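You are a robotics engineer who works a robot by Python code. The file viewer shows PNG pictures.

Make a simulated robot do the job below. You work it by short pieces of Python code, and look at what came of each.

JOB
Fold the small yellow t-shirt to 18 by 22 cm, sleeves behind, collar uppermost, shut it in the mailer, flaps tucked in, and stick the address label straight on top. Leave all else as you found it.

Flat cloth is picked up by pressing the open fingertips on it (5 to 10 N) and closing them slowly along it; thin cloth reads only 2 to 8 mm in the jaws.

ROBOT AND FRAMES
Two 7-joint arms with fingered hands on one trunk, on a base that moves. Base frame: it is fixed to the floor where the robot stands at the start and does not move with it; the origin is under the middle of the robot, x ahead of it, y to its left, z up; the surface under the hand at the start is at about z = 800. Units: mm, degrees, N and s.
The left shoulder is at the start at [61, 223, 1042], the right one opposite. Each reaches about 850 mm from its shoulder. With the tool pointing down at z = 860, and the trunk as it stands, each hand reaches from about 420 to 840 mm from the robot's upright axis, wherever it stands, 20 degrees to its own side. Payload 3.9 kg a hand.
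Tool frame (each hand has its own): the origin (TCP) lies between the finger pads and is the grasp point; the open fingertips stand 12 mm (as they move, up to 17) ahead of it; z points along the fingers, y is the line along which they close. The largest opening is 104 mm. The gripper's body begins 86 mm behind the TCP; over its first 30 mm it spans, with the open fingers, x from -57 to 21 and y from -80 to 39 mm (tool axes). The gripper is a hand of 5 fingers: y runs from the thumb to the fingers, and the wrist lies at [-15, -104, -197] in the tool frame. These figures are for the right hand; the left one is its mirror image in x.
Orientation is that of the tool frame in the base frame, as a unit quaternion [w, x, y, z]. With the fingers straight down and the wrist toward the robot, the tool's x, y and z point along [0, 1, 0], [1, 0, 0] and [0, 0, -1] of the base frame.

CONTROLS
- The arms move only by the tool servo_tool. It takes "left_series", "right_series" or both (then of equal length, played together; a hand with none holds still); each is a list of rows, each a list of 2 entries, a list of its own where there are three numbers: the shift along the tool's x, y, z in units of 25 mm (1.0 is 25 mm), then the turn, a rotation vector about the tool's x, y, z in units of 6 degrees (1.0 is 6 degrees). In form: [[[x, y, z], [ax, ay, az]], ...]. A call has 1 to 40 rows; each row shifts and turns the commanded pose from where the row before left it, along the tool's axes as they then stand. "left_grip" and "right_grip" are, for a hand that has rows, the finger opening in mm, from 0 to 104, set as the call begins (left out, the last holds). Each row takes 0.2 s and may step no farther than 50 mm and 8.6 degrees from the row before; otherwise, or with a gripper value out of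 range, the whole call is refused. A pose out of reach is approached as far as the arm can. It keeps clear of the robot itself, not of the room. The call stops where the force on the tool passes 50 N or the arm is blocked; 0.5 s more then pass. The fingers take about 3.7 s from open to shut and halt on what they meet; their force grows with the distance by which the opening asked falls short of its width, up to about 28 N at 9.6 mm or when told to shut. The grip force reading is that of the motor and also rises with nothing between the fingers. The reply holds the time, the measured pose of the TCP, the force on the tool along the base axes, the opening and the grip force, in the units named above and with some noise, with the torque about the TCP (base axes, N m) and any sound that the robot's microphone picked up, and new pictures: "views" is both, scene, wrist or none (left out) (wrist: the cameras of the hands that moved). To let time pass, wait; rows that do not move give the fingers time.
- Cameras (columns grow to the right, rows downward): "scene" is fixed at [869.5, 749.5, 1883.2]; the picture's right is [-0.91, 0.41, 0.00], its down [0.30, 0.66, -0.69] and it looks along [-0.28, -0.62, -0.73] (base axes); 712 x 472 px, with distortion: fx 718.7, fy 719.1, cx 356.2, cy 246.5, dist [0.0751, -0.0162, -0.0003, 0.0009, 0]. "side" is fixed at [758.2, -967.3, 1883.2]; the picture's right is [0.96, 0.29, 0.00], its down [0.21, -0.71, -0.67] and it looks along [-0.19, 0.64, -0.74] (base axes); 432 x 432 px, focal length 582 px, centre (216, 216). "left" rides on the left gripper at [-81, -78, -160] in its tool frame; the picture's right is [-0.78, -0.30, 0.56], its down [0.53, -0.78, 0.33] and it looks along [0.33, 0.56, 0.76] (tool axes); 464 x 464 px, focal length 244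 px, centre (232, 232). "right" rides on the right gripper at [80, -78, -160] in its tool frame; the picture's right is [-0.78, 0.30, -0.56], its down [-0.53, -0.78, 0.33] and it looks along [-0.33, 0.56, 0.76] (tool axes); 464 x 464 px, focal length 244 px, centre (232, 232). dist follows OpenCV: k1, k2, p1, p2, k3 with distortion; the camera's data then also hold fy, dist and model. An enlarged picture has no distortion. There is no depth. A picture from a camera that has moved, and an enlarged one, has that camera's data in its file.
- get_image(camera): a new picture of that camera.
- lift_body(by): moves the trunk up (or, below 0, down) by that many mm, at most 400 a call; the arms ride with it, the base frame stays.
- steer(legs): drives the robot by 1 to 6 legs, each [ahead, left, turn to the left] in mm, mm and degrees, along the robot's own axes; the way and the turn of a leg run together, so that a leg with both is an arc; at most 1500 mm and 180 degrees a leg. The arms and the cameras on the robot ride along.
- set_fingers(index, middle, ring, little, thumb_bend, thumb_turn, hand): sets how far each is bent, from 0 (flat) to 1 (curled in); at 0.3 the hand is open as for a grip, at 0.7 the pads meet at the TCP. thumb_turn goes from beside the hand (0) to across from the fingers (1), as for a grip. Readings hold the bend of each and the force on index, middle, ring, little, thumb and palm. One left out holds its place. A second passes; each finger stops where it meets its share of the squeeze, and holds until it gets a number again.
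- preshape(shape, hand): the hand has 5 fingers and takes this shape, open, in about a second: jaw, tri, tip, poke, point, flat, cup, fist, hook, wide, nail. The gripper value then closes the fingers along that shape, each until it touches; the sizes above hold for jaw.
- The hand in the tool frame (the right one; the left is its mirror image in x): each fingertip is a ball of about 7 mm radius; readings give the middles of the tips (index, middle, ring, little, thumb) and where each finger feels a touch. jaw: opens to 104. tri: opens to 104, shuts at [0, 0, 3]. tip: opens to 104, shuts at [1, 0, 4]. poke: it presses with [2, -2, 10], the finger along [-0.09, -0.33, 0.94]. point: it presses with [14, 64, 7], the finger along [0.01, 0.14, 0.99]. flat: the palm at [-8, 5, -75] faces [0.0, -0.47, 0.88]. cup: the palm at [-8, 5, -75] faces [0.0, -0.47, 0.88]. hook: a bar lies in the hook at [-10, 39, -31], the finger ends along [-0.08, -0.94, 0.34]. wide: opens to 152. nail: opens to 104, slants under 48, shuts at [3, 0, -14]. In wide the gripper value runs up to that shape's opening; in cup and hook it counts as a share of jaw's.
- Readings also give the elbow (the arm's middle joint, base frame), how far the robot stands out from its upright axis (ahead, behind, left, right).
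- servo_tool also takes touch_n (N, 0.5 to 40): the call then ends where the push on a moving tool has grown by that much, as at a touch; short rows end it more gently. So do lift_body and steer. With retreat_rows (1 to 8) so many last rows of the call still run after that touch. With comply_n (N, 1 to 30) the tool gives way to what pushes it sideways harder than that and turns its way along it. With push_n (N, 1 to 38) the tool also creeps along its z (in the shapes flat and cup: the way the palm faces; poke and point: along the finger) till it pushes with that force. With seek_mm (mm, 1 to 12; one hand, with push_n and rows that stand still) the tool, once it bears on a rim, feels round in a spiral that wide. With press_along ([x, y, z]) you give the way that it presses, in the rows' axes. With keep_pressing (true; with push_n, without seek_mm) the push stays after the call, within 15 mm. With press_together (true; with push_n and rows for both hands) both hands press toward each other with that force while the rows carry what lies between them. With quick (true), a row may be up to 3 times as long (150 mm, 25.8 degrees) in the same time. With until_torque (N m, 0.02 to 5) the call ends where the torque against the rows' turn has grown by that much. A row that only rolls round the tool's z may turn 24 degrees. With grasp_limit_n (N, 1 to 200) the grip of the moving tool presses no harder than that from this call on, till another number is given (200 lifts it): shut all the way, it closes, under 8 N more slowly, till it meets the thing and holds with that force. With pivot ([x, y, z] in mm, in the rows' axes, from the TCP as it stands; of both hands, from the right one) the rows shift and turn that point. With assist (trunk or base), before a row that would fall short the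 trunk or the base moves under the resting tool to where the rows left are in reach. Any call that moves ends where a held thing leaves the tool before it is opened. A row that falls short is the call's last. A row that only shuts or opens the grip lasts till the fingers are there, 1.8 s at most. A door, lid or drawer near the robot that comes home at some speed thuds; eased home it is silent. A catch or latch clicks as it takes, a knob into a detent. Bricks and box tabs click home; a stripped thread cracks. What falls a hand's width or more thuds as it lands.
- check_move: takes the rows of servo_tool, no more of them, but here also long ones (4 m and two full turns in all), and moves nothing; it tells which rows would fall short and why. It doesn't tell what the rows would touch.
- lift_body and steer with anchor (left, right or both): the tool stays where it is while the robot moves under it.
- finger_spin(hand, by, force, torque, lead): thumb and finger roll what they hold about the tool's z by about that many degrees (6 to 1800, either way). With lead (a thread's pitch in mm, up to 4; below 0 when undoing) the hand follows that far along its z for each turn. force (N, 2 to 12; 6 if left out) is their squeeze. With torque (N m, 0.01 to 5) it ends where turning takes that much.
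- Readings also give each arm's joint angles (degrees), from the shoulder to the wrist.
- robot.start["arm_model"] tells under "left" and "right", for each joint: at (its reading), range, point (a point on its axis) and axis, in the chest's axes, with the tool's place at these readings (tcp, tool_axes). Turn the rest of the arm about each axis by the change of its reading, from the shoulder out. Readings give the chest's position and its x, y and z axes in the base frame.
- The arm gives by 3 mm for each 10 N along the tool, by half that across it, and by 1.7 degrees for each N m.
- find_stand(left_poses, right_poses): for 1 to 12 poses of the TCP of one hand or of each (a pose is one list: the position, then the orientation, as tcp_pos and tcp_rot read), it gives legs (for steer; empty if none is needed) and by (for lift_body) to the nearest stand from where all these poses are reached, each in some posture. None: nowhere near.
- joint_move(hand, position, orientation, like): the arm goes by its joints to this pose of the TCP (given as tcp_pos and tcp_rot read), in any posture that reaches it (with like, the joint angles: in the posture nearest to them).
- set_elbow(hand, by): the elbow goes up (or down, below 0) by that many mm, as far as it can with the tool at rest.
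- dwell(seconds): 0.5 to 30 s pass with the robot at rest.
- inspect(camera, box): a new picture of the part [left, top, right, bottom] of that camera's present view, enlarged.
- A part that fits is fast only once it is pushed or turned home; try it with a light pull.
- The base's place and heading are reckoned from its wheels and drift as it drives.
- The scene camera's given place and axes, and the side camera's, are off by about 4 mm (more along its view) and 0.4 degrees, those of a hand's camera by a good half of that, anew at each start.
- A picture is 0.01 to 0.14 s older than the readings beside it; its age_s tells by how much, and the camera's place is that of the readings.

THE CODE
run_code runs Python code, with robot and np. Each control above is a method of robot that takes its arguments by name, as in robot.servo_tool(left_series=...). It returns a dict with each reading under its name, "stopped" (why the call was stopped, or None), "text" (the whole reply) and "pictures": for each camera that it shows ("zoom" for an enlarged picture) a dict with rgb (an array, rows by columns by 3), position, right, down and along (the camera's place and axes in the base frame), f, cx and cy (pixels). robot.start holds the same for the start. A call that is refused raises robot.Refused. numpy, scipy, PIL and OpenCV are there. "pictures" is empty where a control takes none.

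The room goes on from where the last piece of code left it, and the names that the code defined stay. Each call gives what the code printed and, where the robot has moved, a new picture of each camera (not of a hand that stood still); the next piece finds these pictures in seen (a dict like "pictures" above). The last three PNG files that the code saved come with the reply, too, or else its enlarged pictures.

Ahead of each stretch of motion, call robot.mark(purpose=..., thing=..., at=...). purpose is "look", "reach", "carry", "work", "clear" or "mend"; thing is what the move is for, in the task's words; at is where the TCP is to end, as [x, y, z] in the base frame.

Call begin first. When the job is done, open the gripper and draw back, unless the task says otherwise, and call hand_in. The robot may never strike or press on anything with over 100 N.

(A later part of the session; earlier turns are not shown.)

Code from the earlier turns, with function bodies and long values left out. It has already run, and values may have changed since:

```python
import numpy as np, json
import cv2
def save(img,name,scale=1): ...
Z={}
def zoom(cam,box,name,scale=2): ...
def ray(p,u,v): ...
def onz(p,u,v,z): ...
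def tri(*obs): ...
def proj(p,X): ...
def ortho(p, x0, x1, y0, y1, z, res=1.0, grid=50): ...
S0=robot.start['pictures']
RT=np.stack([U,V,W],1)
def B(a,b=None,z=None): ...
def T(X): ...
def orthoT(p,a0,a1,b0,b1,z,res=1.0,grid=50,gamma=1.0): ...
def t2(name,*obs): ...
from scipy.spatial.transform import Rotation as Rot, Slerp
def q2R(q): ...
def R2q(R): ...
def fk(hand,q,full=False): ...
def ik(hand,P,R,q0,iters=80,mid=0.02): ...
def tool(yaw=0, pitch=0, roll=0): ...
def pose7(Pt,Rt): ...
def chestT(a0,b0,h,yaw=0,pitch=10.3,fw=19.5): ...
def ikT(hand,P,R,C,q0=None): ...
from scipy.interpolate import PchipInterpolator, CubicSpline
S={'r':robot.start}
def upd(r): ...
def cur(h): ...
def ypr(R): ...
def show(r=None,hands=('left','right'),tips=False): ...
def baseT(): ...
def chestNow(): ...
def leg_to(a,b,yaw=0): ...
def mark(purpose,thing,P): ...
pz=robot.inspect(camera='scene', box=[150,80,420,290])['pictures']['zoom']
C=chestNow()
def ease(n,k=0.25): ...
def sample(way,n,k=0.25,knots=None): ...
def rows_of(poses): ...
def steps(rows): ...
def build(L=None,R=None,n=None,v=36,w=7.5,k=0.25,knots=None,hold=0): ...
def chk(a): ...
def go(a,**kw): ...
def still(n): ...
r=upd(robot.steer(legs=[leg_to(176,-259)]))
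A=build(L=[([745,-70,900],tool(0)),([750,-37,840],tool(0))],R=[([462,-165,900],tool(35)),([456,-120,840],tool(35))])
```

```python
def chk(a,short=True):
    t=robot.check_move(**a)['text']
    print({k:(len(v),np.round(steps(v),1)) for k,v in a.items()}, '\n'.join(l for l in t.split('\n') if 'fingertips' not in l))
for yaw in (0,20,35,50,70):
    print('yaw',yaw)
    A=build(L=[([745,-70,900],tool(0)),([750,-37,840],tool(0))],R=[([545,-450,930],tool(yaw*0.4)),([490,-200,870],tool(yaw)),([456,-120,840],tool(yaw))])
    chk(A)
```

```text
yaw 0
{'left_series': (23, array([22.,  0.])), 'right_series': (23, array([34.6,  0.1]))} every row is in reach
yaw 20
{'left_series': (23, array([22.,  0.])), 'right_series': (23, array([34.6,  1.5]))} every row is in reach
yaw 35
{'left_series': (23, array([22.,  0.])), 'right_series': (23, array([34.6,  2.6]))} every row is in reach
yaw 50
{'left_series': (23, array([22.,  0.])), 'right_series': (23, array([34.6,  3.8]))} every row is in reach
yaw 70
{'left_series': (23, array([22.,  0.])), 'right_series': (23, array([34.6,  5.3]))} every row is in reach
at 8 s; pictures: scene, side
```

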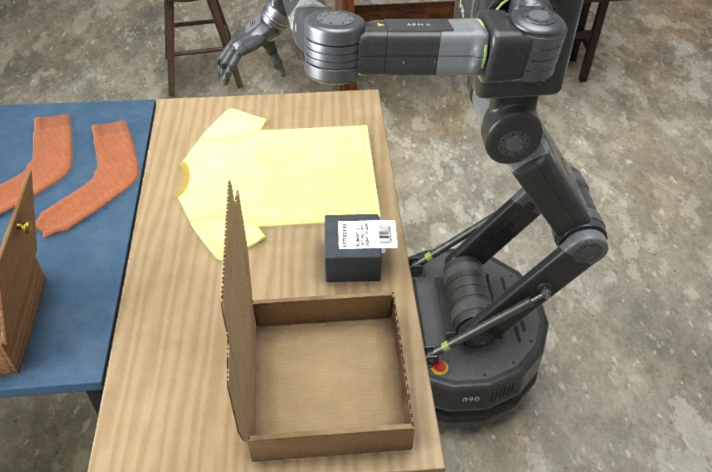

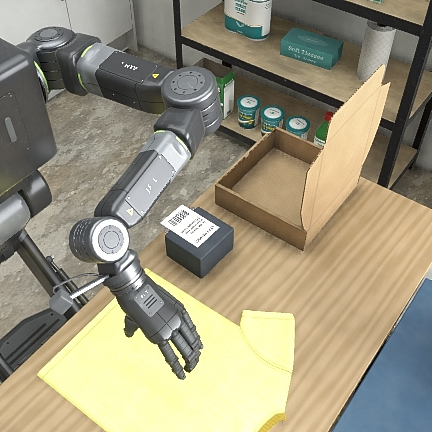

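```python
def arc(P0,bf,n=8,hk=0.8,z1=828,zb=812,da=0):
    P0=np.array(P0,float); r=P0[1]-bf; out=[]
    for t in np.linspace(0,1,n+1)[1:]:
        out.append(np.array([P0[0]+da*t,bf+r*np.cos(np.pi*t),zb+(z1-zb)*t+abs(r)*hk*np.sin(np.pi*t)]))
    return out
yaw=35
A=build(L=[([745,-70,900],tool(0)),([750,-37,840],tool(0))],R=[([545,-450,930],tool(yaw*0.4)),([490,-200,870],tool(yaw)),([456,-120,840],tool(yaw))])
Lp=[(np.array([750,-37,840.]),tool(0)),(np.array([750,-37,812.]),tool(0))]+[(p,tool(0)) for p in arc([750,-37,812],-172,10)]
Rp=[(np.array([456,-120,840.]),tool(yaw)),(np.array([456,-120,812.]),tool(yaw))]+[(p,tool(yaw)) for p in arc([456,-120,812],-172,10)]
chk({'left_series':A['left_series']+rows_of(Lp),'right_series':A['right_series']+rows_of(Rp)})
save(orthoT(seen['left'],350,950,-620,60,802,0.7),'o1.png')
```

```text
{'left_series': (34, array([42.3,  0. ])), 'right_series': (34, array([34.6,  2.6]))} every row is in reach
at 8 s; pictures: scene, side, o1.png
```

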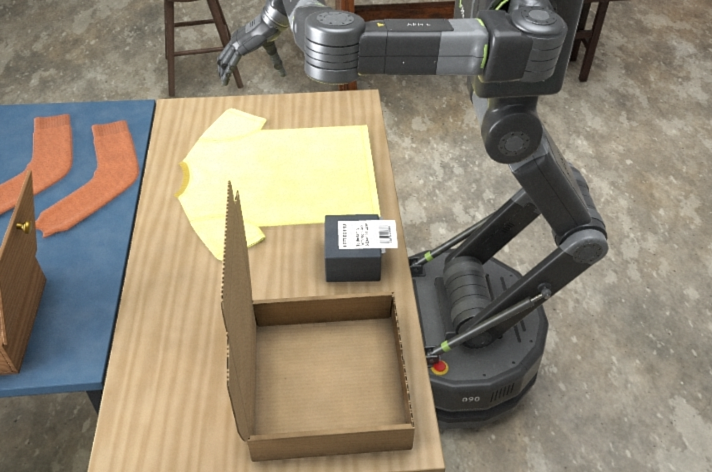

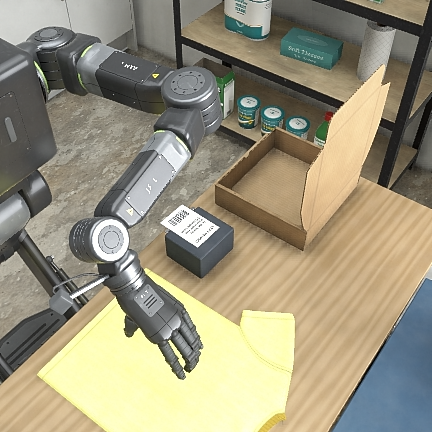

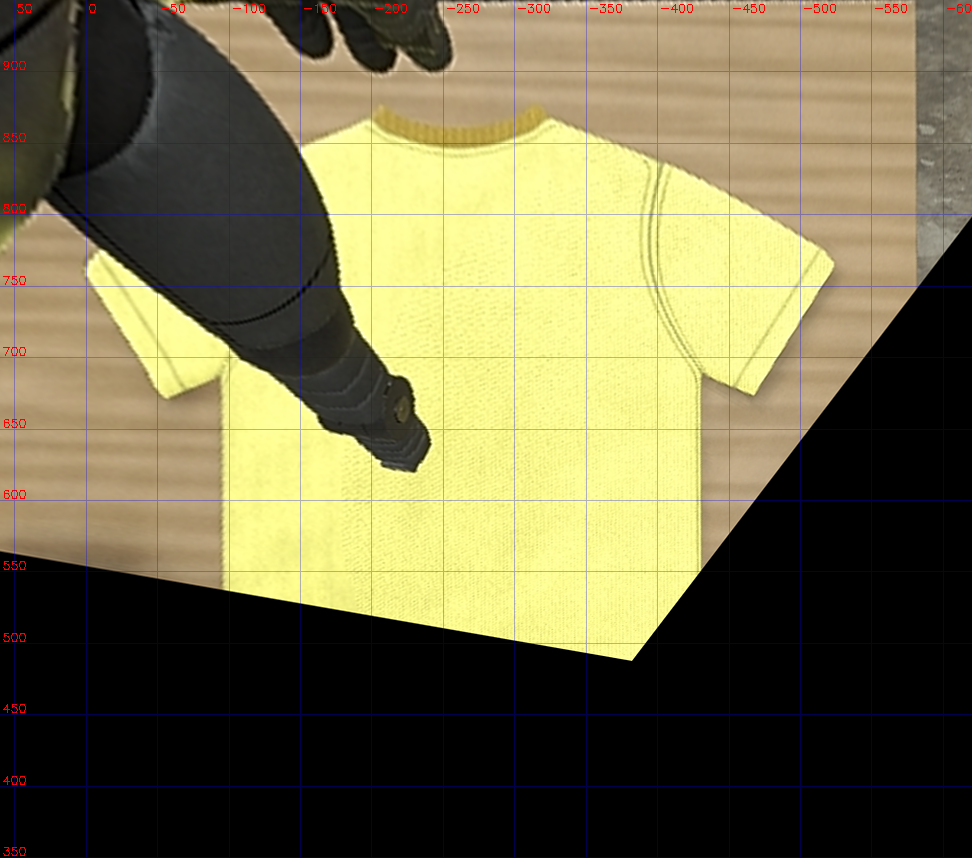

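```python
A=build(L=[([745,-70,900],tool(0)),([748,-41,834],tool(0))],R=[([545,-450,930],tool(14)),([490,-200,870],tool(35)),([456,-121,834],tool(35))])
mark('reach','small yellow t-shirt',[748,-41,817])
r=go(A,left_grip=48,right_grip=48)
print(r['left_fingertips'],r['right_fingertips'])
```

```text
t 13.3 stopped: None
  left P [746.4 -40.3 835.4] x[ 0.01  1.   -0.  ] y[ 1.   -0.01 -0.  ] z[-0. -0. -1.] F [-0.  -0.2  0.3] w 48.3 gf 0.0 ff [0.0, 0.1, 0.0, 0.1, 0.0, 0.1]
      q [78.0, 39.9, -109.5, 83.3, 42.2, -42.4, 72.8] elbow [ 445.9  154.9 1179. ]
  right P [ 455.6 -120.2  834.8] x[-0.57  0.82  0.  ] y[0.82 0.57 0.  ] z[ 0.  0. -1.] F [ 0.2 -0.2  0.3] w 47.1 gf 0.2 ff [0.0, 0.0, 0.0, 0.1, 0.0, 0.1]
      q [25.4, 2.4, -74.9, 107.3, -0.3, -83.6, 44.5] elbow [ 330.4 -481.   947. ]
   | left joints allow a turn about the tool's z of: [20.0, -110.0]
   | right joints allow a turn about the tool's z of: [30.0, -160.0]
[[-5.8, 31.2, 3.9], [10.6, 31.1, 3.0], [27.3, 32.3, -0.5], [41.8, 35.0, -11.8], [0.1, -31.7, 2.5]] [[6.2, 30.7, 4.8], [-10.9, 31.0, 4.2], [-26.9, 32.1, 0.5], [-42.9, 34.3, -11.8], [0.5, -31.2, 3.3]]
at 13 s; pictures: scene, right, left, side
```

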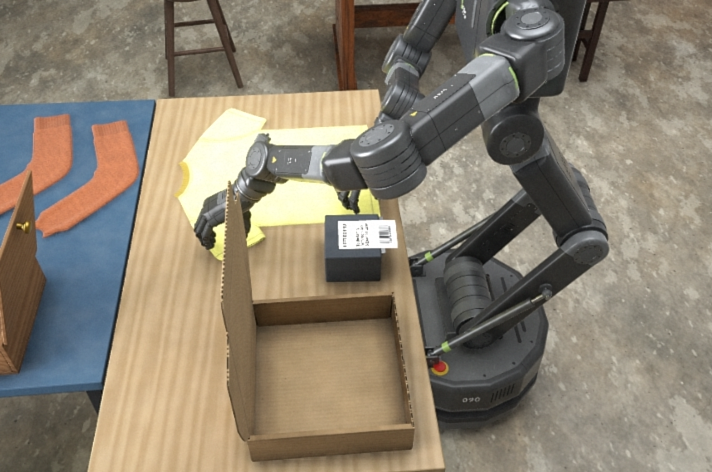

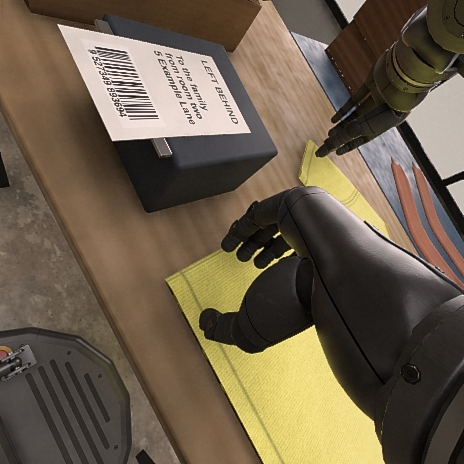

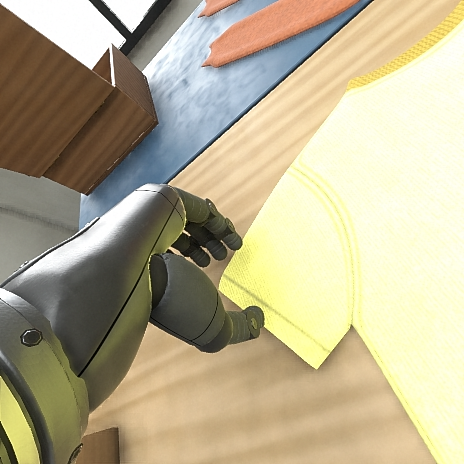

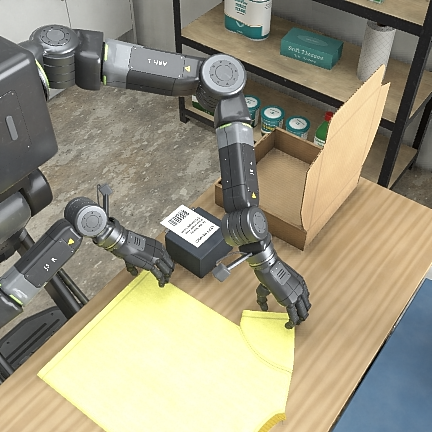

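```python
def tipsT(h,r=None):
    r=r or S['r']; P,R=cur(h); return np.array(r[h+'_fingertips'])@R.T+P
def overlay(p,pts,name,scale=2,col=(255,0,0),lines=None):
    im=np.ascontiguousarray(cv2.resize(p['rgb'],None,fx=scale,fy=scale,interpolation=cv2.INTER_CUBIC))
    if pts is not None and len(pts):
        for u,v in proj(p,B(np.array(pts,float))): cv2.circle(im,(int(u*scale),int(v*scale)),4,col,1)
    for ln in lines or []:
        uv=(proj(p,B(np.array(ln,float)))*scale).astype(np.int32); cv2.polylines(im,[uv],False,(0,255,255),1)
    save(im,name)
for h in ('left','right'):
    t=tipsT(h); g=t.copy(); g[:,2]=802; print(h,t)
    overlay(seen[h],np.r_[t,g],h+'_o.png')
```

```text
left [[777.5 -46.3 831.4]
 [777.5 -29.8 832.3]
 [778.9 -13.2 835.8]
 [781.7   1.3 847.1]
 [714.7 -40.  833. ]]
right [[ 477.3  -97.6  830.1]
 [ 487.3 -111.5  830.6]
 [ 497.3 -124.   834.3]
 [ 508.2 -135.9  846.6]
 [ 429.7 -137.6  831.5]]
at 13 s; pictures: left_o.png, right_o.png
```

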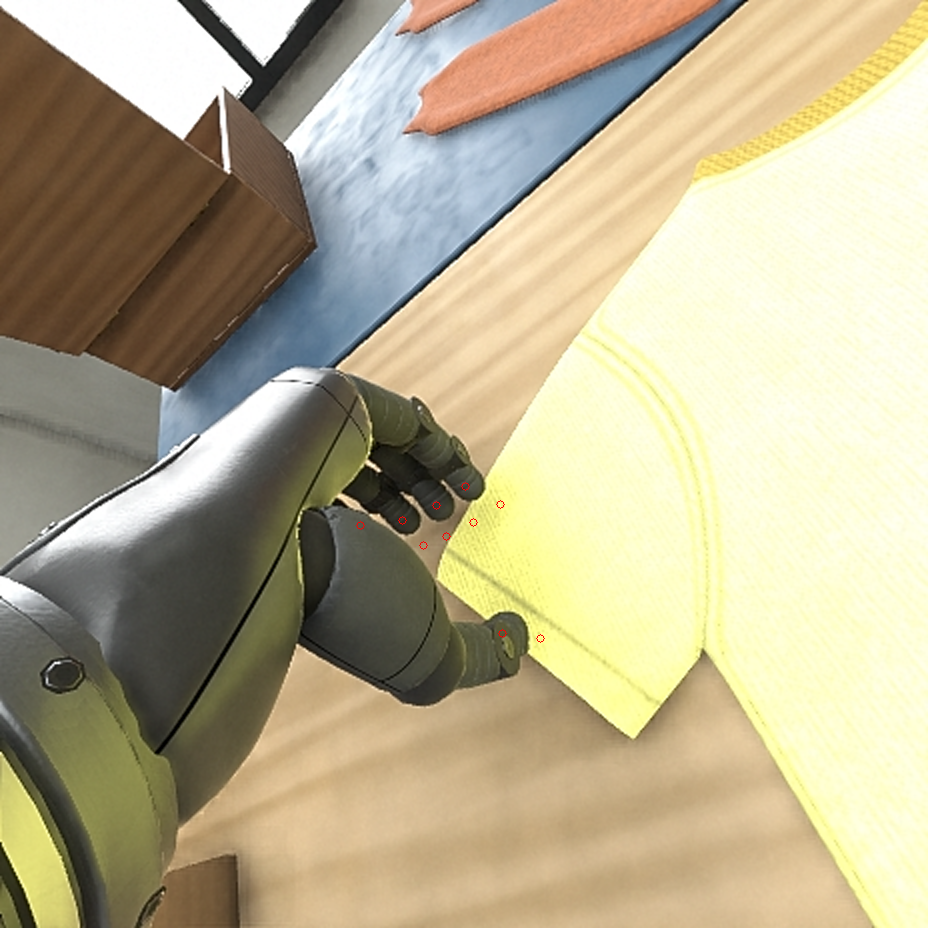

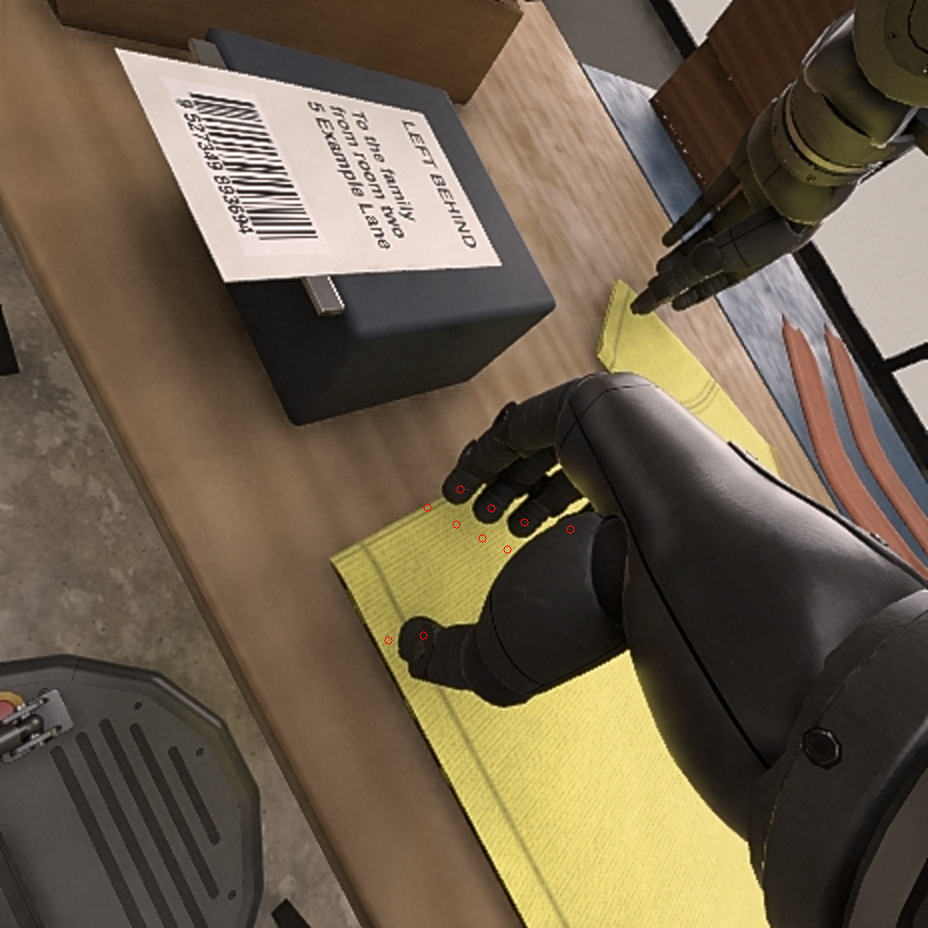

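```python
A=build(L=[([748,-41,818],tool(0))],R=[([458,-123,818],tool(35))],n=3,hold=5)
r=go(A,push_n=7)
print(tipsT('left'),tipsT('right'))
```

```text
t 15.3 stopped: None
  left P [748.9 -41.6 812.8] x[-0.  1. -0.] y[1.   0.   0.01] z[ 0.01 -0.   -1.  ] F [-1.2  0.4  7.8] w 47.6 gf 0.0 ff [0.0, 0.0, 0.1, 0.0, 0.1, 0.0]
      q [74.6, 38.2, -108.7, 79.5, 39.4, -40.4, 74.3] elbow [ 448.1  146.1 1163. ]
  right P [ 458.  -122.1  812.2] x[-0.58  0.82  0.  ] y[0.82 0.58 0.  ] z[ 0.  0. -1.] F [ 0.7 -0.4  8.2] w 48.1 gf 0.0 ff [0.0, 0.0, 0.0, 0.1, 0.0, 0.1]
      q [24.5, 3.3, -75.2, 104.1, -0.7, -79.2, 44.3] elbow [ 325.8 -485.9  945. ]
   | left joints allow a turn about the tool's z of: [20.0, -100.0]
   | right joints allow a turn about the tool's z of: [30.0, -150.0]
[[780.1 -47.3 809.2]
 [780.9 -30.4 809.1]
 [781.1 -14.2 813.5]
 [783.6   0.4 824.7]
 [716.7 -41.1 809.4]] [[ 479.5  -99.3  807.4]
 [ 489.6 -113.1  808. ]
 [ 499.7 -125.5  811.7]
 [ 510.8 -137.3  824. ]
 [ 432.2 -139.7  808.9]]
at 15 s; pictures: scene, right, left, side
```

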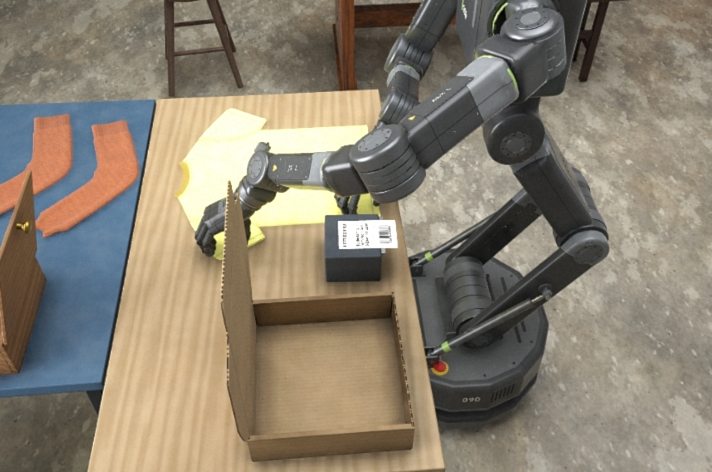

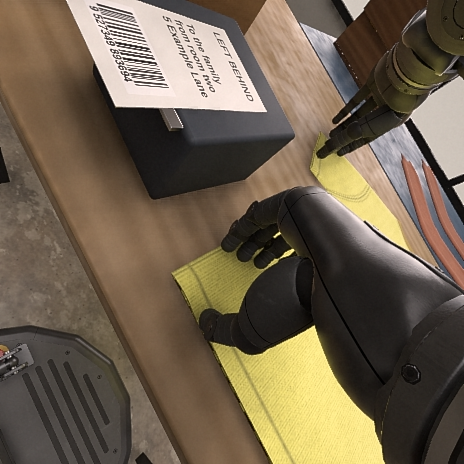

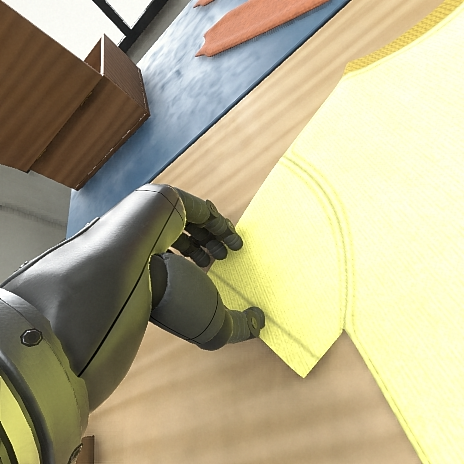

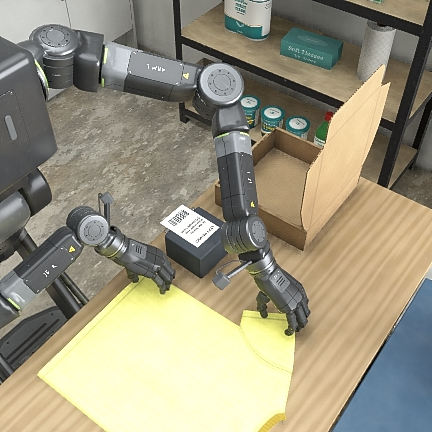

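```python
r=go({'left_series':still(11),'right_series':still(11)},push_n=7,left_grip=0,right_grip=0)
print(tipsT('left'),tipsT('right'))
zoom('left',[130,170,370,410],'zl',2); zoom('right',[110,170,350,410],'zr',2)
```

```text
t 20.0 stopped: None
  left P [748.3 -41.2 812.8] x[-0.  1. -0.] y[1. 0. 0.] z[ 0. -0. -1.] F [-1.7  0.2  7.6] w 0.0 gf 27.8 ff [0.0, 0.1, 0.0, 0.0, 0.1, 0.1]
      q [74.6, 38.3, -108.6, 79.7, 39.4, -40.5, 74.3] elbow [ 447.7  147.  1163. ]
  right P [ 457.4 -122.6  812.4] x[-0.58  0.82 -0.  ] y[0.82 0.58 0.  ] z[ 0.  0. -1.] F [0.2 1.2 5.6] w 0.0 gf 28.3 ff [0.0, 0.1, 0.0, 0.0, 0.1, 0.0]
      q [24.4, 3.5, -75.2, 104.3, -0.8, -79.2, 44.3] elbow [ 325.2 -487.1  944. ]
   | left joints allow a turn about the tool's z of: [20.0, -100.0]
   | right joints allow a turn about the tool's z of: [30.0, -160.0]
[[751.1 -47.2 808.8]
 [750.6 -33.8 809.3]
 [748.7 -14.9 811.2]
 [749.1   0.4 824.3]
 [736.5 -42.3 809.1]] [[ 455.9 -115.9  808. ]
 [ 465.7 -132.7  808.7]
 [ 472.3 -145.5  813. ]
 [ 483.2 -157.3  824. ]
 [ 451.5 -128.7  808.9]]
at 20 s; pictures: scene, right, left, side, zl.png, zr.png
```

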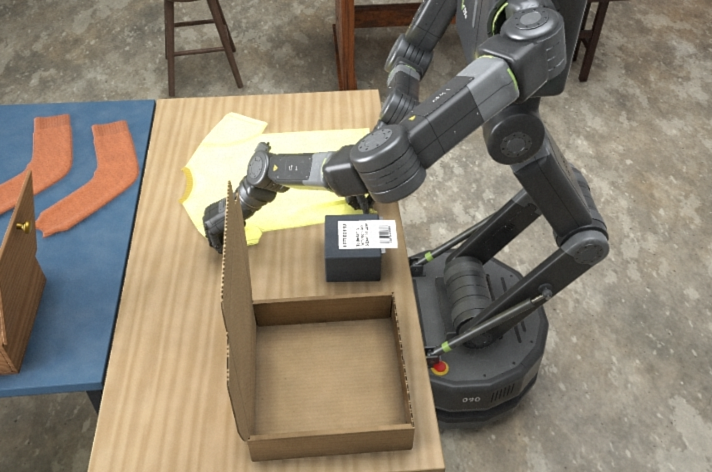

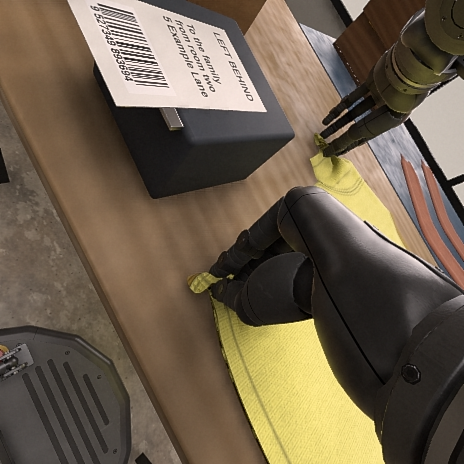

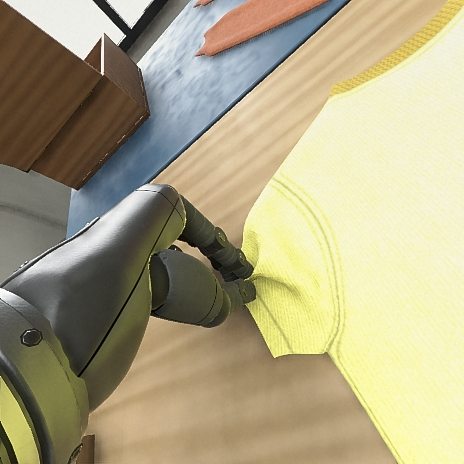

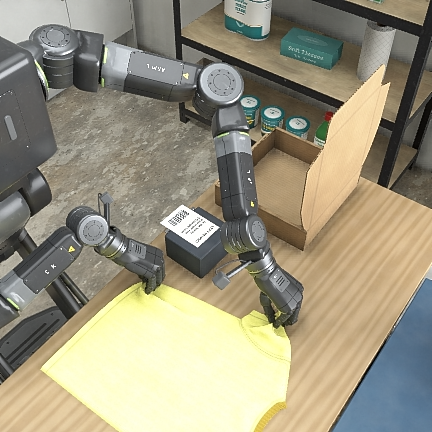

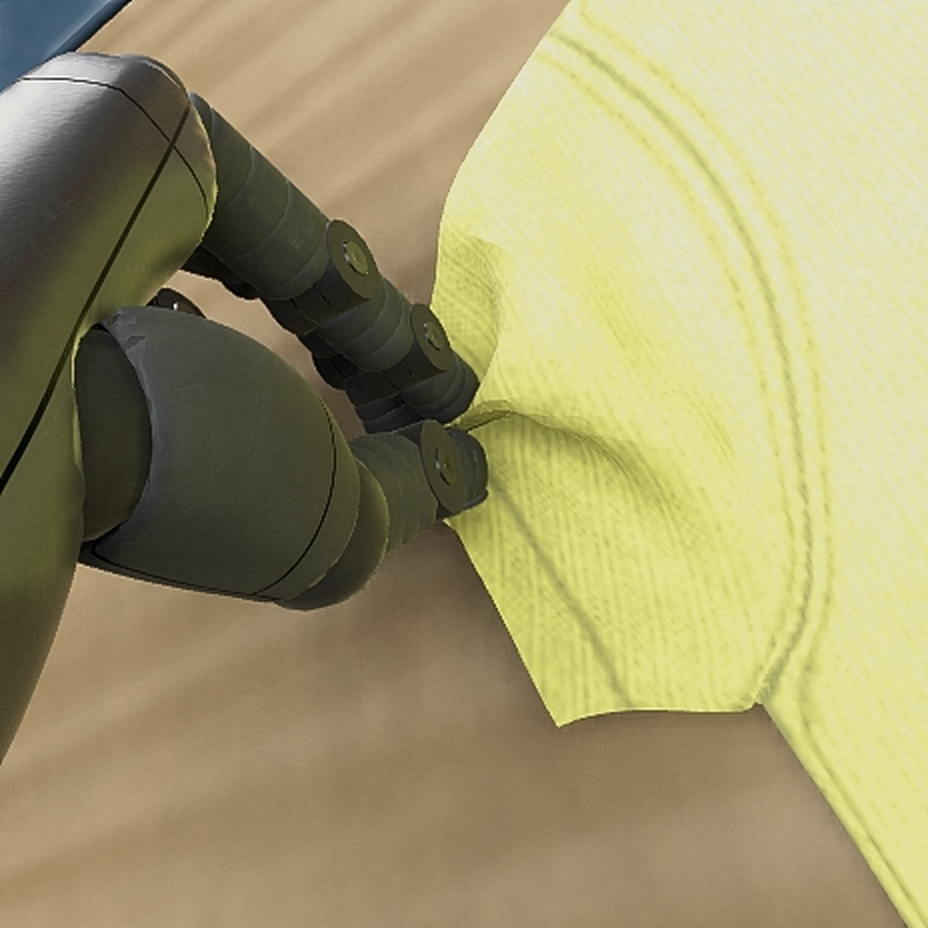

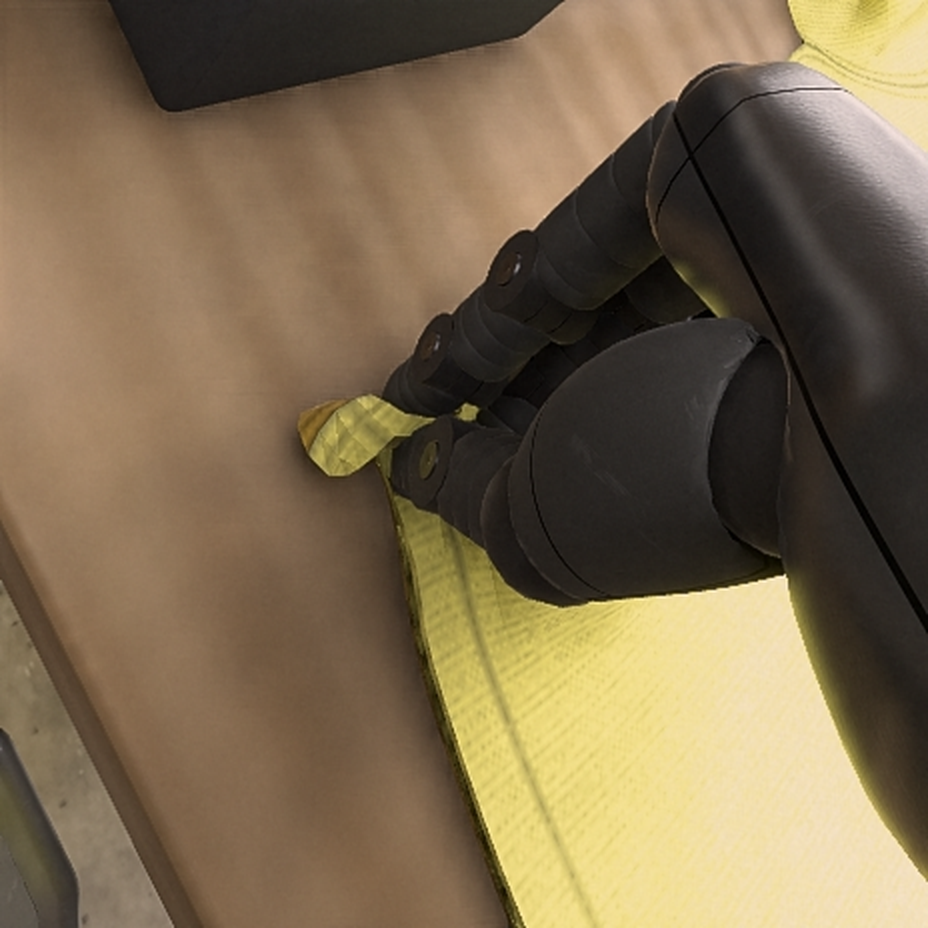

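```python
from scipy.optimize import least_squares
def corr(p,x):
    q=dict(p); Rc=Rot.from_rotvec(np.radians(x[3:6])).as_matrix()
    q['position']=np.array(p['position'])+x[:3]
    for k in ('right','down','along'): q[k]=Rc@np.array(p[k])
    return q
def fitcam(p,true,seenpts):
    uv=proj(p,B(np.array(seenpts,float)))
    def f(x): return np.r_[((proj(corr(p,x),B(np.array(true,float)))-uv)*np.linalg.norm(B(np.array(true,float))-p['position'],axis=1)[:,None]/p['f']/1.5).ravel(),x[:3]/4,x[3:]/0.4]
    s=least_squares(f,np.zeros(6)); print(np.round(s.x,2).tolist(),'res',np.round(s.fun[:-6]*1.5,1)); return s.x
true=[(425,-430,802),(766,-523,802),(674,-467,802),(673,-57,802),(766,0,802),(874,-207,802),(874,-317,802),(688,-430,802),(688,-95,802)]
sn=[(427,-420,802),(761,-513,802),(672,-460,802),(671,-54,802),(760,4,802),(873,-199,802),(873,-305,802),(687,-419,802),(687,-87,802)]
CX={}
CX['scene']=fitcam(Z['shirt1'],true,sn)
true=[(425,-430,802),(425,-95,802),(673,-57,802),(766,0,802),(874,-207,802),(688,-95,802)]
sn=[(429,-428.5,800),(429,-94.5,800),(677,-55,800),(769,0,800),(880,-209,800),(692,-94.5,800)]
CX['side']=fitcam(S0['side'],true,sn)
def fix(p,cam): return corr(p,CX[cam]) if cam in CX else p
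def top(z=803,name='o1.png',box=(350,950,-620,60),res=0.7,cams=('scene','side')):
    out={}
    for i,c in enumerate(cams):
        if c in ('scene','side'):
            cs=np.array([[a,b,z] for a in box[:2] for b in box[2:]],float); uv=proj(S0[c],B(cs)); H,Wd=S0[c]['rgb'].shape[:2]
            bx=[max(0,uv[:,0].min()),max(0,uv[:,1].min()),min(Wd,uv[:,0].max()),min(H,uv[:,1].max())]
            p=fix(robot.inspect(camera=c,box=[int(x) for x in bx])['pictures']['zoom'],c); g=2
        else: p=robot.get_image(camera=c)['pictures'][c]; g=1.3
        out[c]=p; save(orthoT(p,*box,z,res,gamma=g),'top_%s.png'%c)
    return out
_=top()
```

```text
[2.08, 2.4, 1.19, -0.23, -0.04, -0.11] res [ 1.9 -1.2 -3.3  0.6 -0.7  1.7 -0.1  2.1 -3.7  1.6  2.  -0.1  2.2 -2.1
  0.5 -1.   1.  -1.3]
[-1.14, 1.46, 0.6, 0.03, 0.08, 0.14] res [-1.1  0.4  0.5 -0.  -0.6  1.3  1.6  0.6 -0.6 -2.7  0.2  0.3]
at 20 s; pictures: top_scene.png, top_side.png
```

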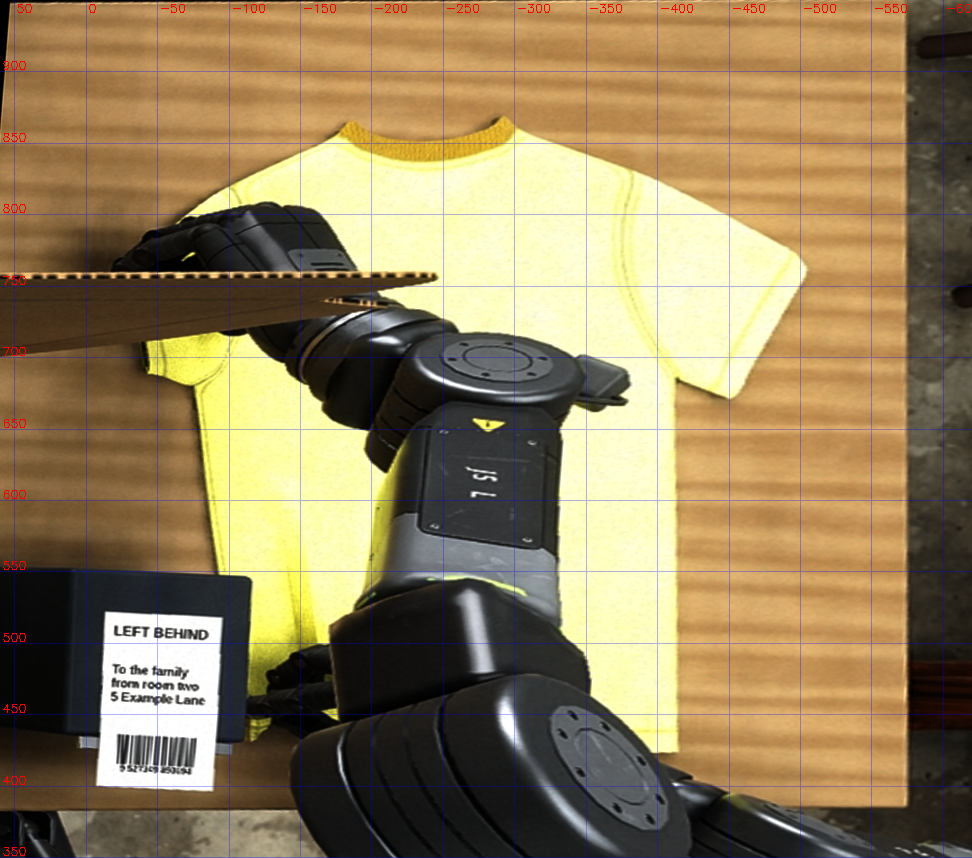

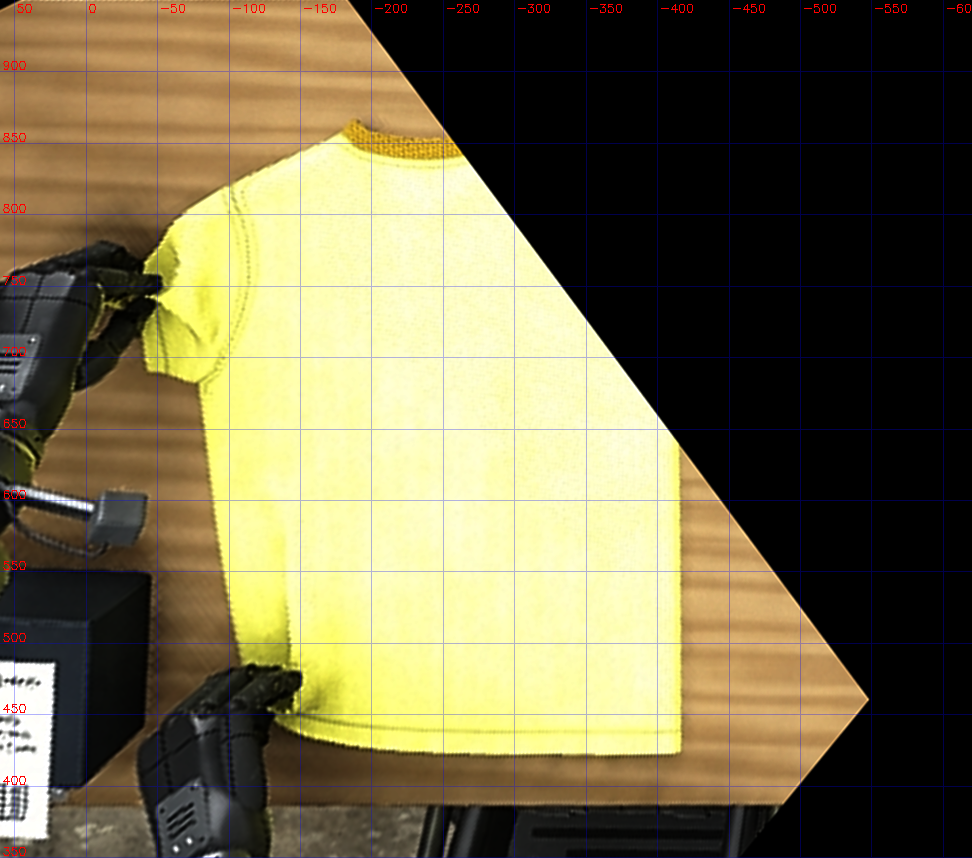

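```python
def Ra(deg): return Rot.from_euler('x',deg,degrees=True).as_matrix()   # about +a: wrist swings toward -b for deg>0
def foldpath(h,bend,zend,hpk,roll,n,da=0):
    P0,R0=cur(h); s=ease(n,0.25); out=[]
    for t in s:
        c=(1-np.cos(np.pi*t))/2
        out.append((np.array([P0[0]+da*c,P0[1]+(bend-P0[1])*c,P0[2]+(zend-P0[2])*c+hpk*np.sin(np.pi*t)]),Ra(roll*c)@R0))
    return out
Lf=foldpath('left',-264,832,82,20,18); Rf=foldpath('right',-200,832,27,30,18)
print(Lf[-1][1]@np.array([15,-104,-197]),Rf[-1][1]@np.array([-15,-104,-197]))
A={'left_series':rows_of(Lf),'right_series':rows_of(Rf)}
chk(A)
```

```text
[-105.   -52.8  189.8] [ -76.6 -161.3  134. ]
{'left_series': (18, array([24.8,  2.2])), 'right_series': (18, array([9. , 3.3]))} every row is in reach
at 20 s; pictures: scene, side
```

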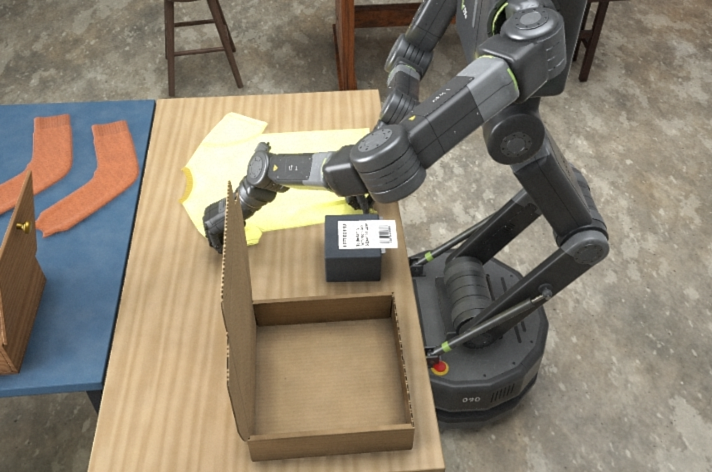

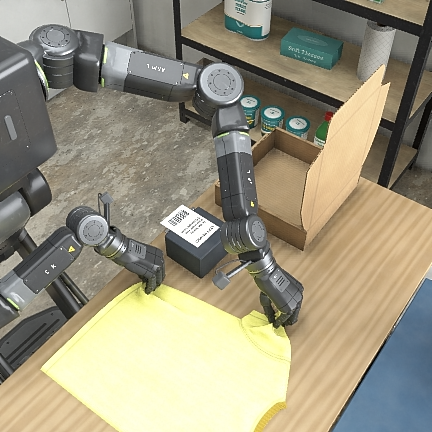

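```python
mark('work','small yellow t-shirt',[748,-264,832])
r=go({k:v[:9] for k,v in A.items()})
_=top(cams=('side',))
```

```text
t 22.4 stopped: None
  left P [ 748.1 -152.6  899.8] x[-0.    0.99  0.17] y[1. 0. 0.] z[-0.    0.17 -0.99] F [ 0.   0.  -0.1] w 0.0 gf 27.6 ff [0.0, 0.0, 0.1, 0.0, 0.0, 0.1]
      q [84.2, 23.2, -107.5, 84.3, 45.0, -65.6, 76.1] elbow [ 496.    69.9 1204. ]
  right P [ 458.3 -161.6  846.3] x[-0.57  0.79  0.21] y[0.82 0.55 0.15] z[ 0.    0.26 -0.97] F [0.2 0.2 0.4] w 0.0 gf 27.7 ff [0.0, 0.1, 0.1, 0.0, 0.1, 0.0]
      q [19.9, 17.3, -69.0, 118.2, 3.2, -65.9, 46.4] elbow [ 299.5 -565.7  945. ]
   | left joints allow a turn about the tool's z of: [110.0, -90.0]
   | right joints allow a turn about the tool's z of: [50.0, -250.0]
at 22 s; pictures: scene, right, left, side, top_side.png
```

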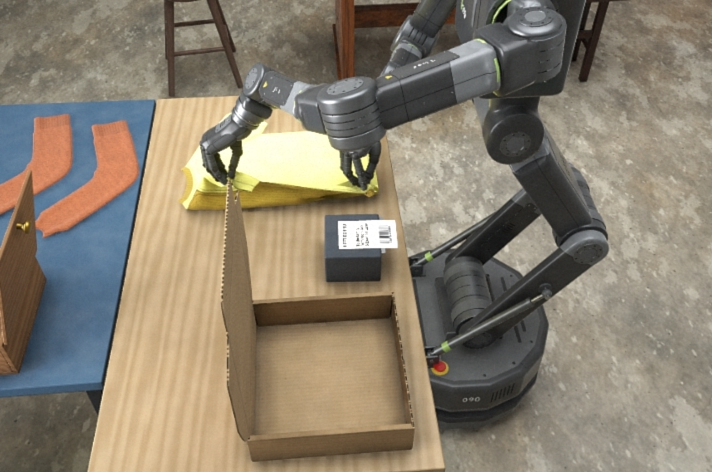

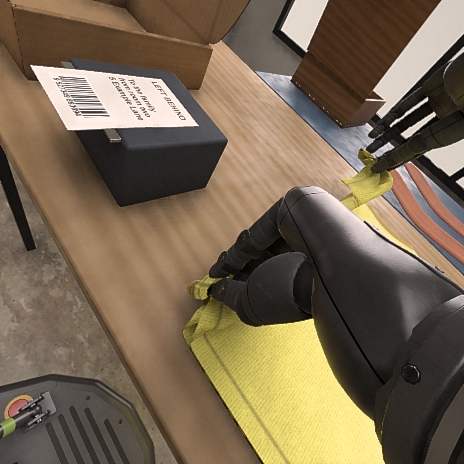

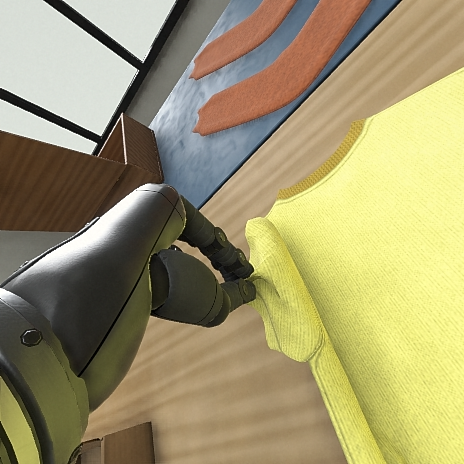

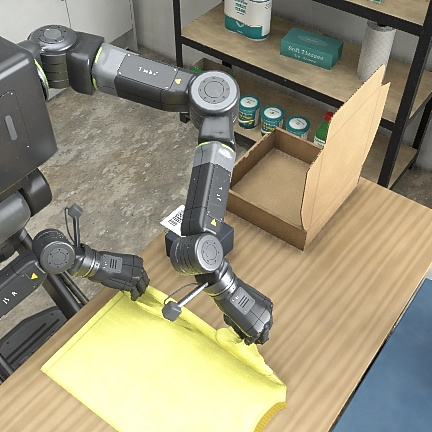

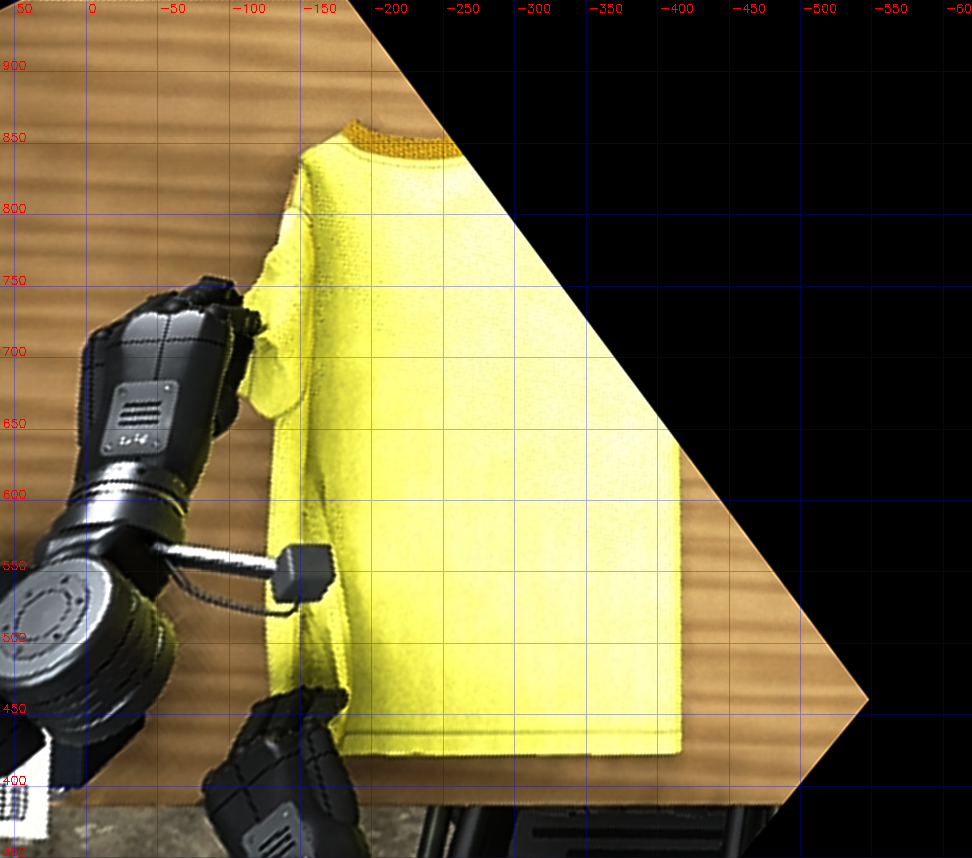

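```python
r=go({k:v[9:] for k,v in A.items()})
_=top()
```

```text
t 25.4 stopped: None
  left P [ 748.6 -264.3  827.6] x[-0.01  0.94  0.34] y[1. 0. 0.] z[ 0.    0.34 -0.94] F [-0.4 -0.  -0.1] w 0.0 gf 28.3 ff [0.0, 0.1, 0.1, 0.0, 0.1, 0.0]
      q [71.2, -2.8, -104.1, 55.3, 36.9, -72.2, 71.6] elbow [ 496.2  -76.9 1131. ]
  right P [ 458.1 -200.   829. ] x[-0.58  0.71  0.41] y[0.82 0.5  0.29] z[ 0.    0.5  -0.87] F [ 0.8 -0.   0.7] w 0.0 gf 28.0 ff [0.1, 0.1, 0.0, 0.0, 0.0, 0.1]
      q [12.4, 30.5, -64.1, 117.6, 6.0, -37.5, 49.4] elbow [ 256.2 -636.8  960. ]
   | left joints allow a turn about the tool's z of: [80.0, -30.0]
   | right joints allow a turn about the tool's z of: [50.0, -130.0]
at 26 s; pictures: scene, right, left, side, top_scene.png, top_side.png
```

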